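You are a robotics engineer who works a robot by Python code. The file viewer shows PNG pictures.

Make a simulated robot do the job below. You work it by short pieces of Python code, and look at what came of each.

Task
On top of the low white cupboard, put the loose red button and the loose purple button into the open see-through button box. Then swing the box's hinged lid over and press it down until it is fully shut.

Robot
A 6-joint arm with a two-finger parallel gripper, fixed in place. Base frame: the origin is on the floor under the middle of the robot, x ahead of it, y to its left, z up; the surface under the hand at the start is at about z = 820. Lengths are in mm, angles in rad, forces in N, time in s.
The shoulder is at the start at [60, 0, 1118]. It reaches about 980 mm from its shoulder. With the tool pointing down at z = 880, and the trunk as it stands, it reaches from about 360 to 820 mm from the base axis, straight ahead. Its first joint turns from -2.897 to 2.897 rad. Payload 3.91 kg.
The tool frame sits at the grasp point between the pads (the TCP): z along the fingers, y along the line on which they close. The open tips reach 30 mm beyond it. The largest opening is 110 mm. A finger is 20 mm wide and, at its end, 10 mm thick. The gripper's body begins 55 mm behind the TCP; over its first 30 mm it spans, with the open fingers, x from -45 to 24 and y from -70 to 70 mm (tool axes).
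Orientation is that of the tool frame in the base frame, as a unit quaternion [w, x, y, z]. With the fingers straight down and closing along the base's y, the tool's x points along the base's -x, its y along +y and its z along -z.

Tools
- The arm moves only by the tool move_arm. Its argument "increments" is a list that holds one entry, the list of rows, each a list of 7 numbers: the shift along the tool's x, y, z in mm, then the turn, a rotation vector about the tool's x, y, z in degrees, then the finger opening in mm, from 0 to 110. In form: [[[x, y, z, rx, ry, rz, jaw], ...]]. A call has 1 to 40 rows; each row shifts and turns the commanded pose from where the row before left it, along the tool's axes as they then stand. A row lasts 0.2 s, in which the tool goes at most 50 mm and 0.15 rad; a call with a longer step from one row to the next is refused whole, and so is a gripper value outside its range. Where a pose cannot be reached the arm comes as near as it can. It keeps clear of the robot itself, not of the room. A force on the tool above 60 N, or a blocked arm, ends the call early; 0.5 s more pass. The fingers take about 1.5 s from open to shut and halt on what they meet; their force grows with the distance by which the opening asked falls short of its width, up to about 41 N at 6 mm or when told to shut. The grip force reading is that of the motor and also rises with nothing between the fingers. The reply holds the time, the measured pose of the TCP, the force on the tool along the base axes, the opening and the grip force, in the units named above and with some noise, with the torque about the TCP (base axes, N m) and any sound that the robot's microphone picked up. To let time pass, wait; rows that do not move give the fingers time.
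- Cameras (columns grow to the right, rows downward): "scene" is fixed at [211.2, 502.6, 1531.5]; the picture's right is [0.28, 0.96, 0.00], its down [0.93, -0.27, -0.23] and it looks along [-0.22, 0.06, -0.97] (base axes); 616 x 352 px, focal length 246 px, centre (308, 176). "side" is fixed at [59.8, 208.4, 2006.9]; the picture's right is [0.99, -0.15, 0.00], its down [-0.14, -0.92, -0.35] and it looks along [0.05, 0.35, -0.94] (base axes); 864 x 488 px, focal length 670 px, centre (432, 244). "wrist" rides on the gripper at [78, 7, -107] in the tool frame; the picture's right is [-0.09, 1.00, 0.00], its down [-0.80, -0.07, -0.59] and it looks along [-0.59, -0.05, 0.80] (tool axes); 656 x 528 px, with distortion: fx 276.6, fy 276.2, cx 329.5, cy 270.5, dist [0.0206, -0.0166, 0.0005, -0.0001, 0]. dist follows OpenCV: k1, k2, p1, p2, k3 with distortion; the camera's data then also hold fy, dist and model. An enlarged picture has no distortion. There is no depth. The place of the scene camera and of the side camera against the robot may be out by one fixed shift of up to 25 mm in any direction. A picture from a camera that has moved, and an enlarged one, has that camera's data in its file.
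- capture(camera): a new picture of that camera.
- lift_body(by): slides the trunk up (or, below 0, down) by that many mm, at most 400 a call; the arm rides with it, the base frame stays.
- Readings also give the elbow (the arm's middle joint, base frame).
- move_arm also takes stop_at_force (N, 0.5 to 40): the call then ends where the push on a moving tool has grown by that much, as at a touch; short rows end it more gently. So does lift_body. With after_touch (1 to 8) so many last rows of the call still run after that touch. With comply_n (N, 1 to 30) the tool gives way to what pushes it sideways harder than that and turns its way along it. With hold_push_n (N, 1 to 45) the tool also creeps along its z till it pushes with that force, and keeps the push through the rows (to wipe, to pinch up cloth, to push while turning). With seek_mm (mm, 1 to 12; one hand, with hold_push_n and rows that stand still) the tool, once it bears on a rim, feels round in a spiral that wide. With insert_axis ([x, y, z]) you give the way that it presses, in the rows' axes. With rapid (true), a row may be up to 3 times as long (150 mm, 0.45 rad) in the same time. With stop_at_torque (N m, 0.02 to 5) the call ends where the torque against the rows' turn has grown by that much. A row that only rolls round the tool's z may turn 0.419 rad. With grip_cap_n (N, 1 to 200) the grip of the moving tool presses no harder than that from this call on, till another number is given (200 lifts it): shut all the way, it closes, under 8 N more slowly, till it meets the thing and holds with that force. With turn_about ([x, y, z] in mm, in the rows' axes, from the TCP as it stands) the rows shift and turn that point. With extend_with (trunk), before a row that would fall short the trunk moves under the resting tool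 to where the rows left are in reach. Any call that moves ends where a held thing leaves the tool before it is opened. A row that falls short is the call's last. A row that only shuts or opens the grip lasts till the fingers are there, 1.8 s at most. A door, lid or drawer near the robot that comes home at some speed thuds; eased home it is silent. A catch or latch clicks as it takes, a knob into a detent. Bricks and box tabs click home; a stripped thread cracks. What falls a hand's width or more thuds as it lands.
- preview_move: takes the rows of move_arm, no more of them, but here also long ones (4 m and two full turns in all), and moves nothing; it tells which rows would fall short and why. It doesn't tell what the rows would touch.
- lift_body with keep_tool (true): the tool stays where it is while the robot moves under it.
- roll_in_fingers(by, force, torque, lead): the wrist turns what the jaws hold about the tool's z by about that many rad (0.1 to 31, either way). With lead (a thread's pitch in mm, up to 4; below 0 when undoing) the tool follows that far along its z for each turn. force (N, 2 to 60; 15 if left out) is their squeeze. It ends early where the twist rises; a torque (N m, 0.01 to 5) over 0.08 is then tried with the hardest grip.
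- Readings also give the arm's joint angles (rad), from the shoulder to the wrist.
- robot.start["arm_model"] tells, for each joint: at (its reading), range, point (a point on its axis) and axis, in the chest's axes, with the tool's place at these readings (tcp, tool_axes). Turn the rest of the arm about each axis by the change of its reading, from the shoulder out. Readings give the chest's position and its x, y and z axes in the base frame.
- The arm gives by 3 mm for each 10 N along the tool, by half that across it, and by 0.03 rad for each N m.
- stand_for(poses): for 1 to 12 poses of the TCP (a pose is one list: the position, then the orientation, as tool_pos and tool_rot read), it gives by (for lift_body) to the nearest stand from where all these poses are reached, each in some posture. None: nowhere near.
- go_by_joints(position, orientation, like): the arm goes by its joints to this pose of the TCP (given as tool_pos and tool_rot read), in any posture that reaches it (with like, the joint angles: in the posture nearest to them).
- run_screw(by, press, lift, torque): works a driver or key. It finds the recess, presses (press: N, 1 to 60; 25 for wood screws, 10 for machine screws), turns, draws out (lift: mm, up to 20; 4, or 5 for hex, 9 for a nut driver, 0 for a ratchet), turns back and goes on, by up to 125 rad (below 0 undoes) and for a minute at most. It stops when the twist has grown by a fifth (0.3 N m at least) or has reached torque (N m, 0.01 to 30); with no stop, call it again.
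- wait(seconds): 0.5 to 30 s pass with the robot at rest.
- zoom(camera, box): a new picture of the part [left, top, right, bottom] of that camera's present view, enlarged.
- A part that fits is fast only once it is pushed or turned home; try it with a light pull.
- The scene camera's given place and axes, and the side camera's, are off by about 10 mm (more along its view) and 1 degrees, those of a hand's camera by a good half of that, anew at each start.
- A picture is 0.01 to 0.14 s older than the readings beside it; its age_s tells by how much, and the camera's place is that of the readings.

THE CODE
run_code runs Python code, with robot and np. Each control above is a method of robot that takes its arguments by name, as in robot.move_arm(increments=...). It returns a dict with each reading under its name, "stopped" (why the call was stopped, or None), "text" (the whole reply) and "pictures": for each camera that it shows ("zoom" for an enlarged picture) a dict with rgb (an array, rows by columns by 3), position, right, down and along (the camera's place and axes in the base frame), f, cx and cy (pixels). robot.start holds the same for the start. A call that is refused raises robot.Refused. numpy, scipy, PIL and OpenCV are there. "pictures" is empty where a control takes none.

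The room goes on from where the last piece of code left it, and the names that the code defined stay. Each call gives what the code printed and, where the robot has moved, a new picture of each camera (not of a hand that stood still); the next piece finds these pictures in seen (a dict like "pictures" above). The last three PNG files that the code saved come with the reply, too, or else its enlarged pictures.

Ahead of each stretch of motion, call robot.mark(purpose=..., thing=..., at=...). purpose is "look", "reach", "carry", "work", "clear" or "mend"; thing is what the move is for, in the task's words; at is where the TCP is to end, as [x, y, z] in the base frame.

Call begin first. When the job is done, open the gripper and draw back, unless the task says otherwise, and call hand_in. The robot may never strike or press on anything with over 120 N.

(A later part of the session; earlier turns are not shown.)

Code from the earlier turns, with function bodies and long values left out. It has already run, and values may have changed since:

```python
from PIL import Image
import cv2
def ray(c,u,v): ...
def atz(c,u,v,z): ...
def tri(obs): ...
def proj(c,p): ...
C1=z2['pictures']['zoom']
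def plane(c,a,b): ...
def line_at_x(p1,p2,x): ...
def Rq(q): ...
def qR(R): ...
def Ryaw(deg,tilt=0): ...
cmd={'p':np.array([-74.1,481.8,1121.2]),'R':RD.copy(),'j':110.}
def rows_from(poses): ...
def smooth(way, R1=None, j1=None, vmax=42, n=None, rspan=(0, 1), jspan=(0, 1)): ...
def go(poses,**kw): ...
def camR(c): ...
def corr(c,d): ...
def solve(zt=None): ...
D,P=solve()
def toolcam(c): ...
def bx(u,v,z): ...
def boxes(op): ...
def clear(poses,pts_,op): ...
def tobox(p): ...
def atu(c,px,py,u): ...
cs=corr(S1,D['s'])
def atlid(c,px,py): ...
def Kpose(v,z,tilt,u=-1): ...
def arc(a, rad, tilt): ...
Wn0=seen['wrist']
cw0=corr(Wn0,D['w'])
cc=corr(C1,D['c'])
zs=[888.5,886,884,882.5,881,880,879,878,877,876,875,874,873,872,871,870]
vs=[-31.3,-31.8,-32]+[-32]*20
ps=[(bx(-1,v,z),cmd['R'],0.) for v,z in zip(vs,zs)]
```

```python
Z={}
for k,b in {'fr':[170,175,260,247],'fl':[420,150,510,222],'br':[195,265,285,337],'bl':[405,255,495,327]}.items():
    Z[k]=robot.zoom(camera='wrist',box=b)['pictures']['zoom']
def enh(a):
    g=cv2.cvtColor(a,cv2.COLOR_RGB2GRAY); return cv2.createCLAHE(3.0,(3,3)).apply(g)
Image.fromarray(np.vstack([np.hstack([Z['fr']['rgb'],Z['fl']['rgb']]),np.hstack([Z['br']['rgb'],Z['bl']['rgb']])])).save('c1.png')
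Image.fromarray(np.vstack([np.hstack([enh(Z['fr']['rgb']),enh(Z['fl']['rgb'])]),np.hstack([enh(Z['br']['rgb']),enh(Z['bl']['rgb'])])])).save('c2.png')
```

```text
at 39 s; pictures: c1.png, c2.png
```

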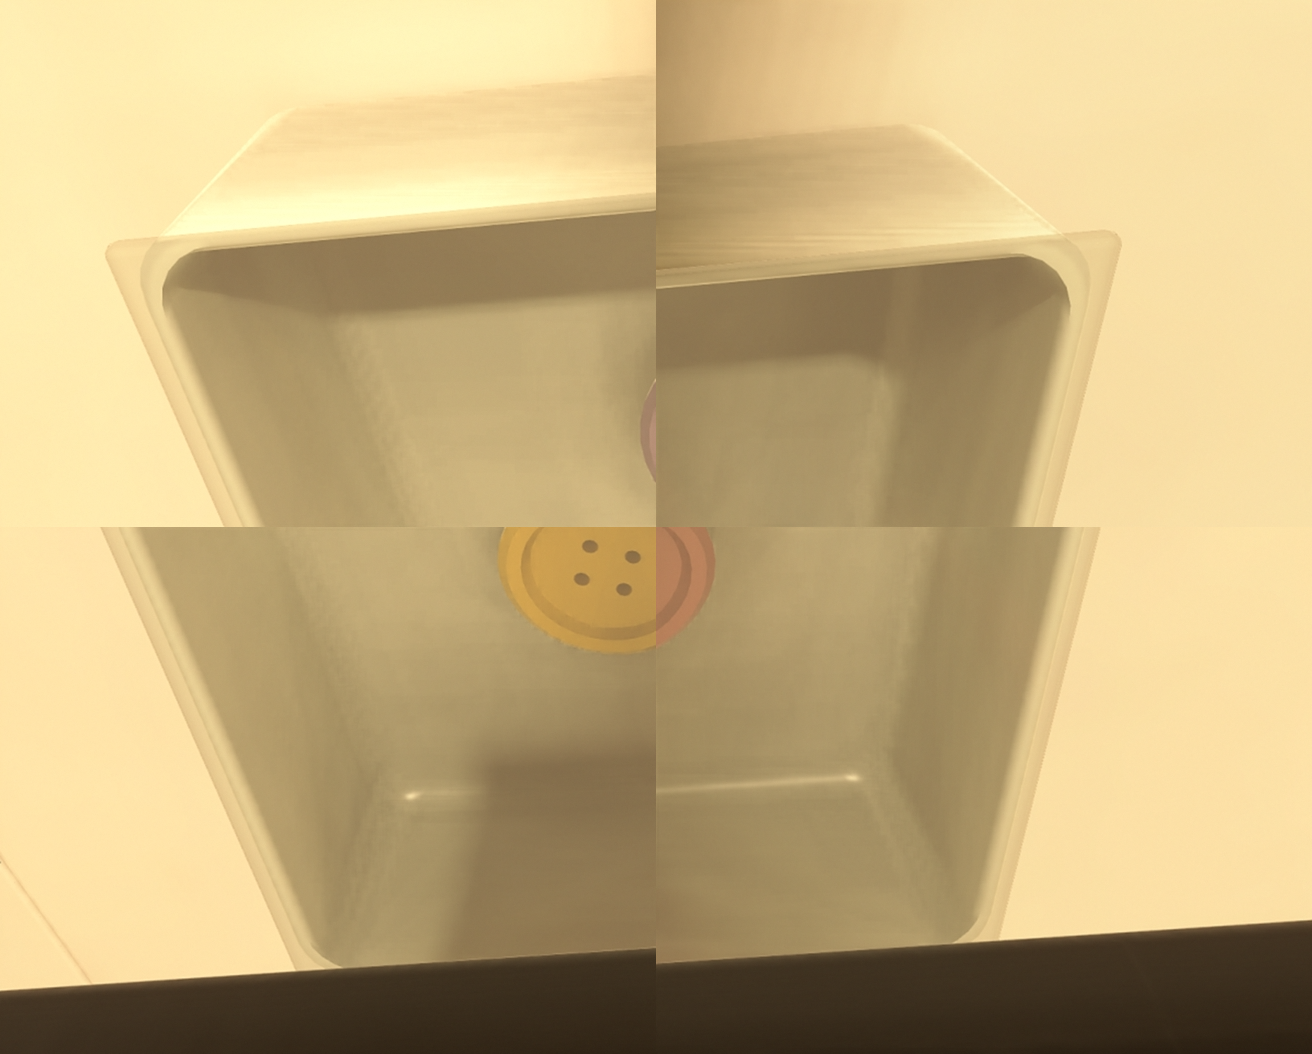

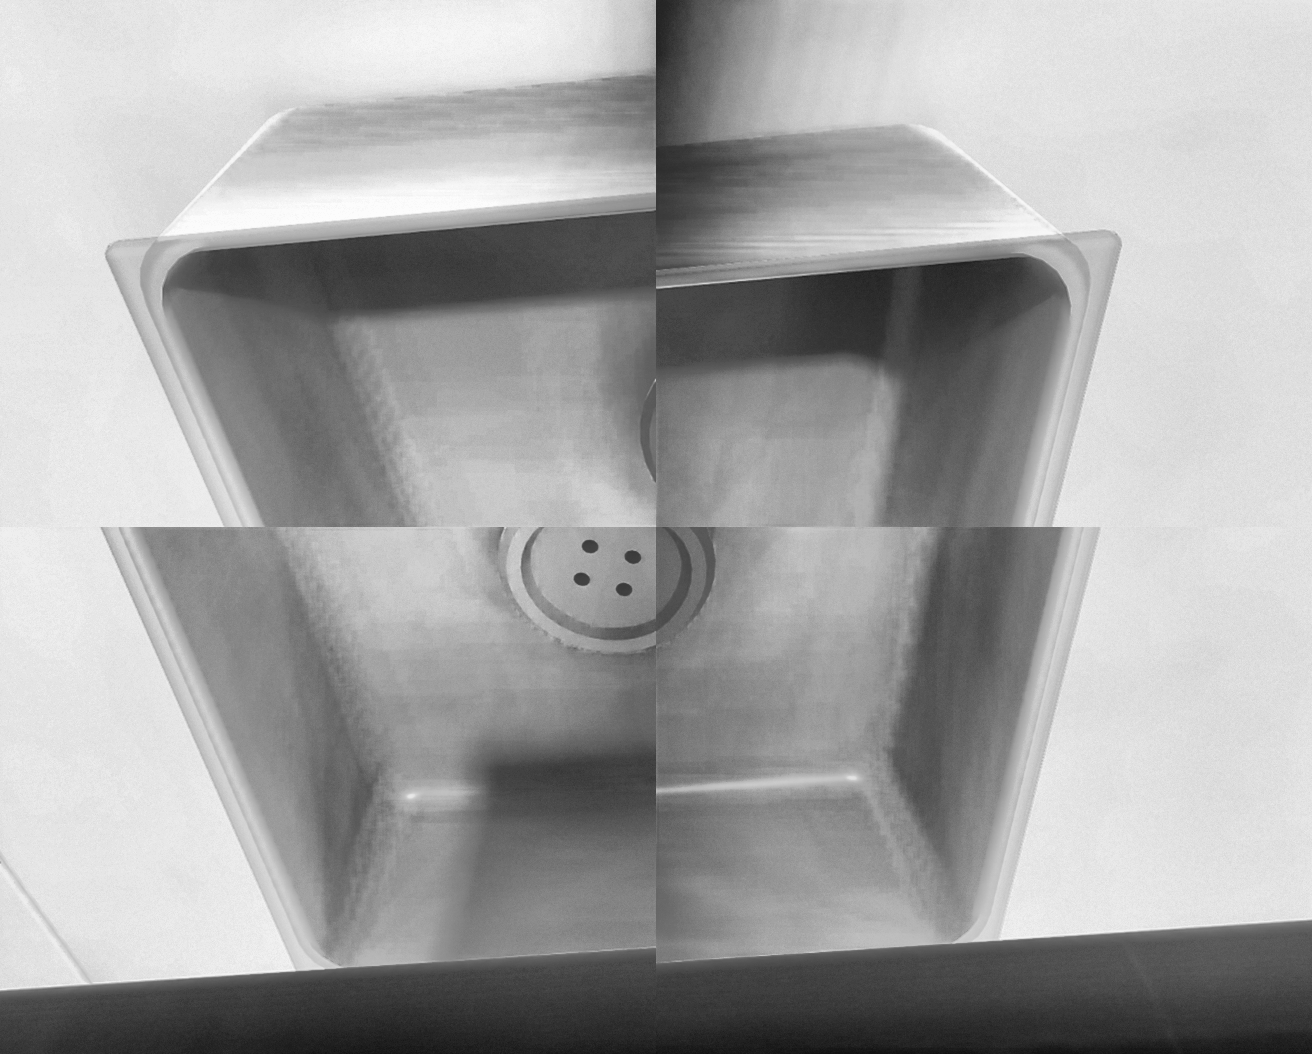

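```python
def rect(c,xs,ys,z=31):
    tc=toolcam(c); X,Y=np.meshgrid(xs,ys,indexing='ij')
    Q=np.stack([X,Y,np.full_like(X,z)],-1)-tc['position']
    a=Q@tc['along'];u=tc['cx']+tc['f']*(Q@tc['right'])/a;v=tc['cy']+tc['f']*(Q@tc['down'])/a
    return cv2.remap(c['rgb'].astype(np.float32).mean(2),u.astype(np.float32),v.astype(np.float32),cv2.INTER_LINEAR)
ims=[]
for f,b,ys in(('fr','br',np.arange(-85,-70,0.05)),('fl','bl',np.arange(70,85,0.05))):
    im=np.vstack([rect(Z[f],np.arange(25,-8,-0.125),ys),rect(Z[b],np.arange(-28,-78,-0.125),ys)]);ims.append(im)
    for k,x0 in((f,12),(f,2),(b,-38),(b,-50),(b,-62)):
        pr=rect(Z[k],np.arange(x0-2,x0+2,0.1),ys).mean(0);g=np.gradient(cv2.GaussianBlur(pr[None],(0,0),1.5)[0])*np.sign(ys[0])
        from scipy.signal import find_peaks
        print(k,x0,'rise',[(round(ys[i],2),round(float(g[i]),1)) for i in find_peaks(g,height=0.8)[0]],'fall',[(round(ys[i],2),round(float(g[i]),1)) for i in find_peaks(-g,height=0.35)[0]])
im=np.hstack(ims);Image.fromarray(np.clip((im-140)*3,0,255).astype(np.uint8)).save('rect.png')
```

```text
fr 12 rise [(np.float64(-81.15), 5.9), (np.float64(-79.65), 3.1), (np.float64(-78.05), 2.6)] fall [(np.float64(-80.9), -1.2), (np.float64(-80.5), -0.6), (np.float64(-79.35), -1.5)]
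fr 2 rise [(np.float64(-81.05), 6.0), (np.float64(-79.55), 3.1), (np.float64(-77.85), 2.6)] fall [(np.float64(-80.8), -1.2), (np.float64(-80.45), -0.6), (np.float64(-80.1), -0.4), (np.float64(-79.25), -1.5)]
br -38 rise [(np.float64(-80.75), 6.2), (np.float64(-79.25), 2.6), (np.float64(-77.5), 2.4)] fall [(np.float64(-80.45), -1.0), (np.float64(-80.15), -0.6), (np.float64(-79.8), -0.4), (np.float64(-78.95), -1.3)]
br -50 rise [(np.float64(-80.65), 6.2), (np.float64(-79.1), 2.6), (np.float64(-77.35), 2.4)] fall [(np.float64(-80.35), -1.1), (np.float64(-80.05), -0.5), (np.float64(-79.7), -0.4), (np.float64(-78.8), -1.2)]
br -62 rise [(np.float64(-80.55), 6.1), (np.float64(-79.0), 2.7), (np.float64(-77.3), 2.3)] fall [(np.float64(-80.25), -1.0), (np.float64(-79.8), -0.5), (np.float64(-78.7), -1.0)]
fl 12 rise [(np.float64(75.65), 2.8), (np.float64(77.15), 1.9), (np.float64(78.6), 4.8)] fall [(np.float64(76.9), -0.8), (np.float64(77.4), -0.6), (np.float64(78.0), -0.7)]
fl 2 rise [(np.float64(78.65), 1.4)] fall []
bl -38 rise [(np.float64(75.95), 2.5), (np.float64(77.6), 1.8), (np.float64(79.0), 4.8)] fall [(np.float64(77.3), -0.6), (np.float64(77.8), -0.7), (np.float64(78.35), -0.6)]
bl -50 rise [(np.float64(76.15), 2.3), (np.float64(76.55), 2.2), (np.float64(77.7), 2.2), (np.float64(79.1), 4.9)] fall [(np.float64(77.4), -0.5), (np.float64(77.95), -0.4), (np.float64(78.45), -0.5)]
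bl -62 rise [(np.float64(76.2), 1.9), (np.float64(76.55), 1.8), (np.float64(77.8), 2.6), (np.float64(79.2), 4.6)] fall [(np.float64(78.05), -0.4), (np.float64(78.3), -0.4), (np.float64(78.55), -0.5)]
at 39 s; pictures: rect.png
```

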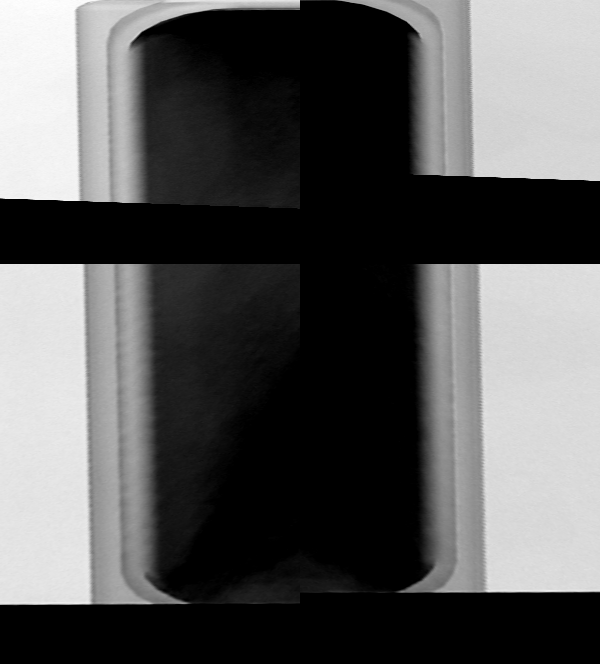

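```python
cmd['p']=bx(-1,-32,878.8)
E=bx(-1,-55,1000)
ps=smooth([bx(-1,-32,940),E],None,110.,vmax=26)
js=[0,0,25,50,75,100,110,110,110,110]
ps=[(p,R,float(j)) for (p,R,_),j in zip(ps,js)]
robot.mark(purpose='clear',thing="box's hinged lid",at=[float(a) for a in E])
r18=go(ps)
Wq=robot.zoom(camera='wrist',box=[215,130,445,290])['pictures']['zoom']
Sq=robot.zoom(camera='side',box=[410,130,554,290])['pictures']['zoom']
Cq=robot.zoom(camera='scene',box=[320,170,440,270])['pictures']['zoom']
```

```text
time: 40.7
tool_pos: [201.0, 575.0, 1000.3]
tool_rot: [0.001, -0.663, 0.748, 0.001]
wrist_force: [-0.5, 0.6, -0.3]
torque: [-0.01, 0.0, -0.01]
opening: 109.6
grasp_force: 0.0
joint angles: [-1.33, 0.674, 0.0, 1.569, 0.0, 0.895, -0.12]
elbow: [129.0, 272.6, 1408.3]
joints allow a turn about the tool's z of: [3.142, -2.793]
trunk travel left (down, up): [-543.0, 67.0]
chest position: [1.1, 1.8, 1118.1]
chest axes: [[1.0, 0.0, 0.0], [0.0, 1.0, -0.0001], [0.0, 0.0001, 1.0]]
cmd [ 201.3  575.3 1000. ] stopped None
at 41 s; pictures: scene, wrist, side, 098_zoom.png, 099_zoom.png, 100_zoom.png
```

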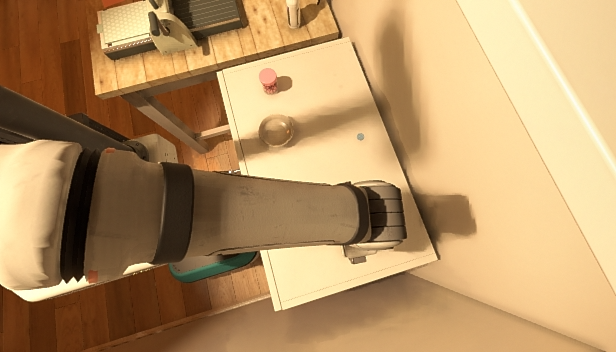

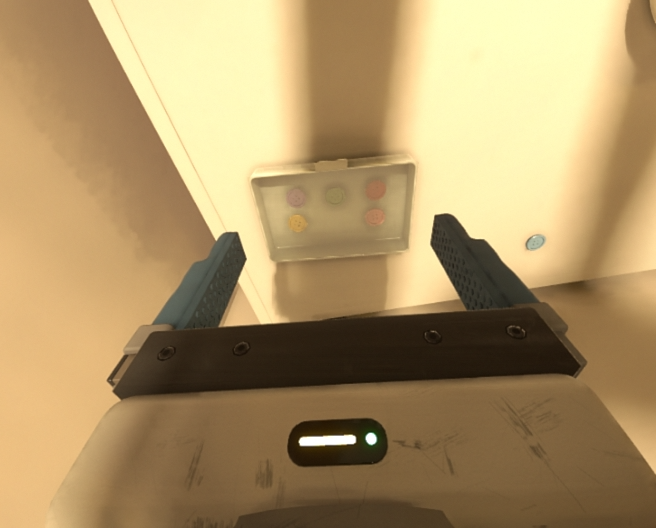

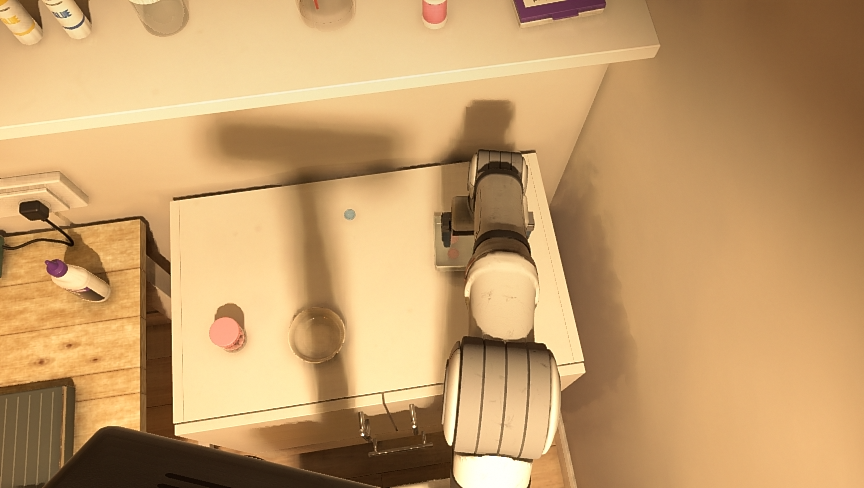

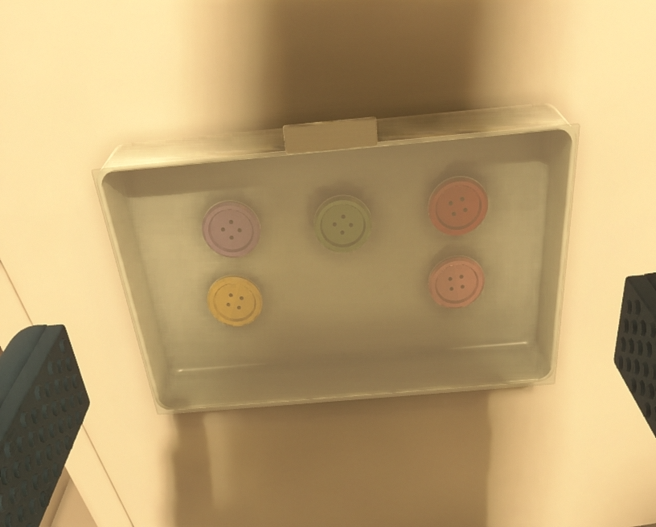

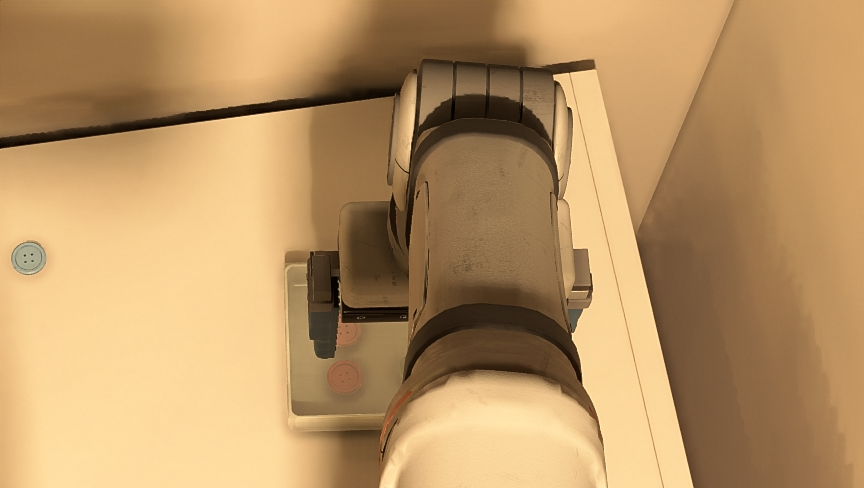

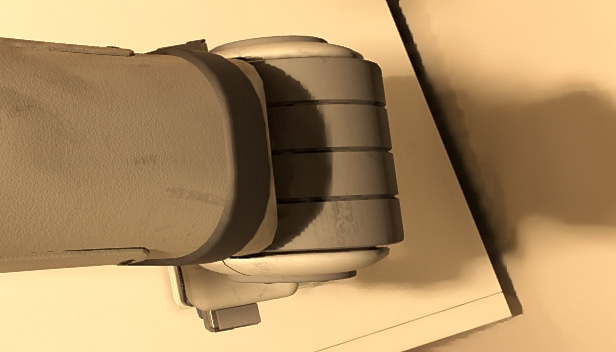

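```python
Zr=robot.zoom(camera='wrist',box=[215,170,320,266])['pictures']['zoom']
Zl=robot.zoom(camera='wrist',box=[355,157,460,255])['pictures']['zoom']
for c,ys in((Zr,np.arange(-87,-70,0.05)),(Zl,np.arange(70,87,0.05))):
    for x0 in(-12,-25,-50,-70,-85):
        pr=rect(c,np.arange(x0-3,x0+3,0.1),ys,152).mean(0);g=np.gradient(cv2.GaussianBlur(pr[None],(0,0),1.5)[0])*np.sign(ys[0])
        print(x0,[(round(float(ys[i]),2),round(float(g[i]),1)) for i in find_peaks(g,height=0.6)[0]])
```

```text
-12 [(-81.55, 3.9), (-80.75, 3.1), (-79.05, 2.8)]
-25 [(-81.4, 3.7), (-80.65, 2.5), (-78.9, 2.9)]
-50 [(-81.25, 3.6), (-80.45, 2.4), (-78.7, 2.6)]
-70 [(-81.1, 3.9), (-80.3, 3.0), (-78.55, 2.4)]
-85 [(-80.95, 3.3), (-80.2, 2.6), (-78.45, 2.0)]
-12 [(76.3, 3.1), (77.95, 2.4), (78.65, 2.7)]
-25 [(76.45, 3.1), (78.1, 2.3), (78.75, 2.8)]
-50 [(76.6, 2.8), (78.3, 2.1), (78.95, 2.6)]
-70 [(76.8, 2.3), (78.45, 2.3), (79.15, 2.6)]
-85 [(76.1, 0.8), (76.95, 2.1), (78.6, 2.7), (79.3, 2.4)]
at 41 s; pictures: 102_zoom.png, 103_zoom.png
```

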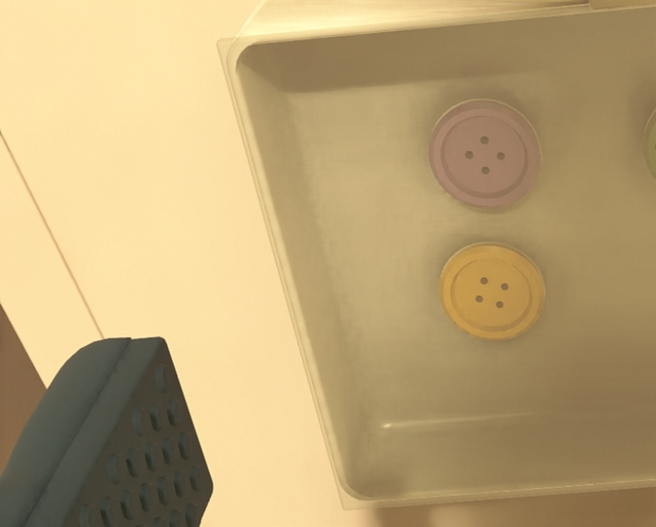

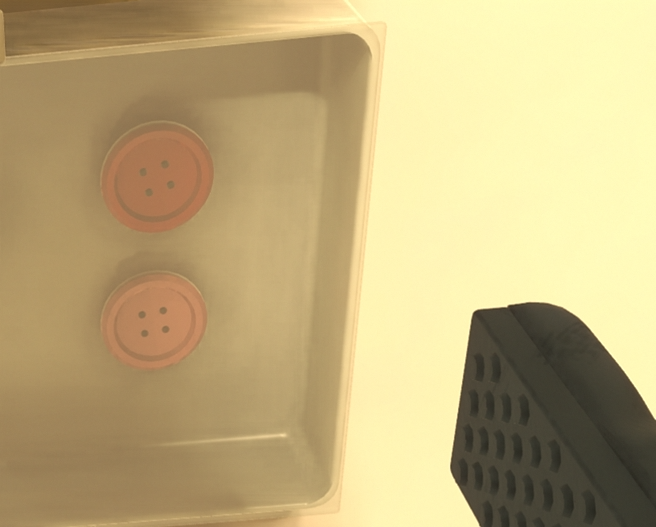

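Request:
hand_in()

```text
Handed in.
```

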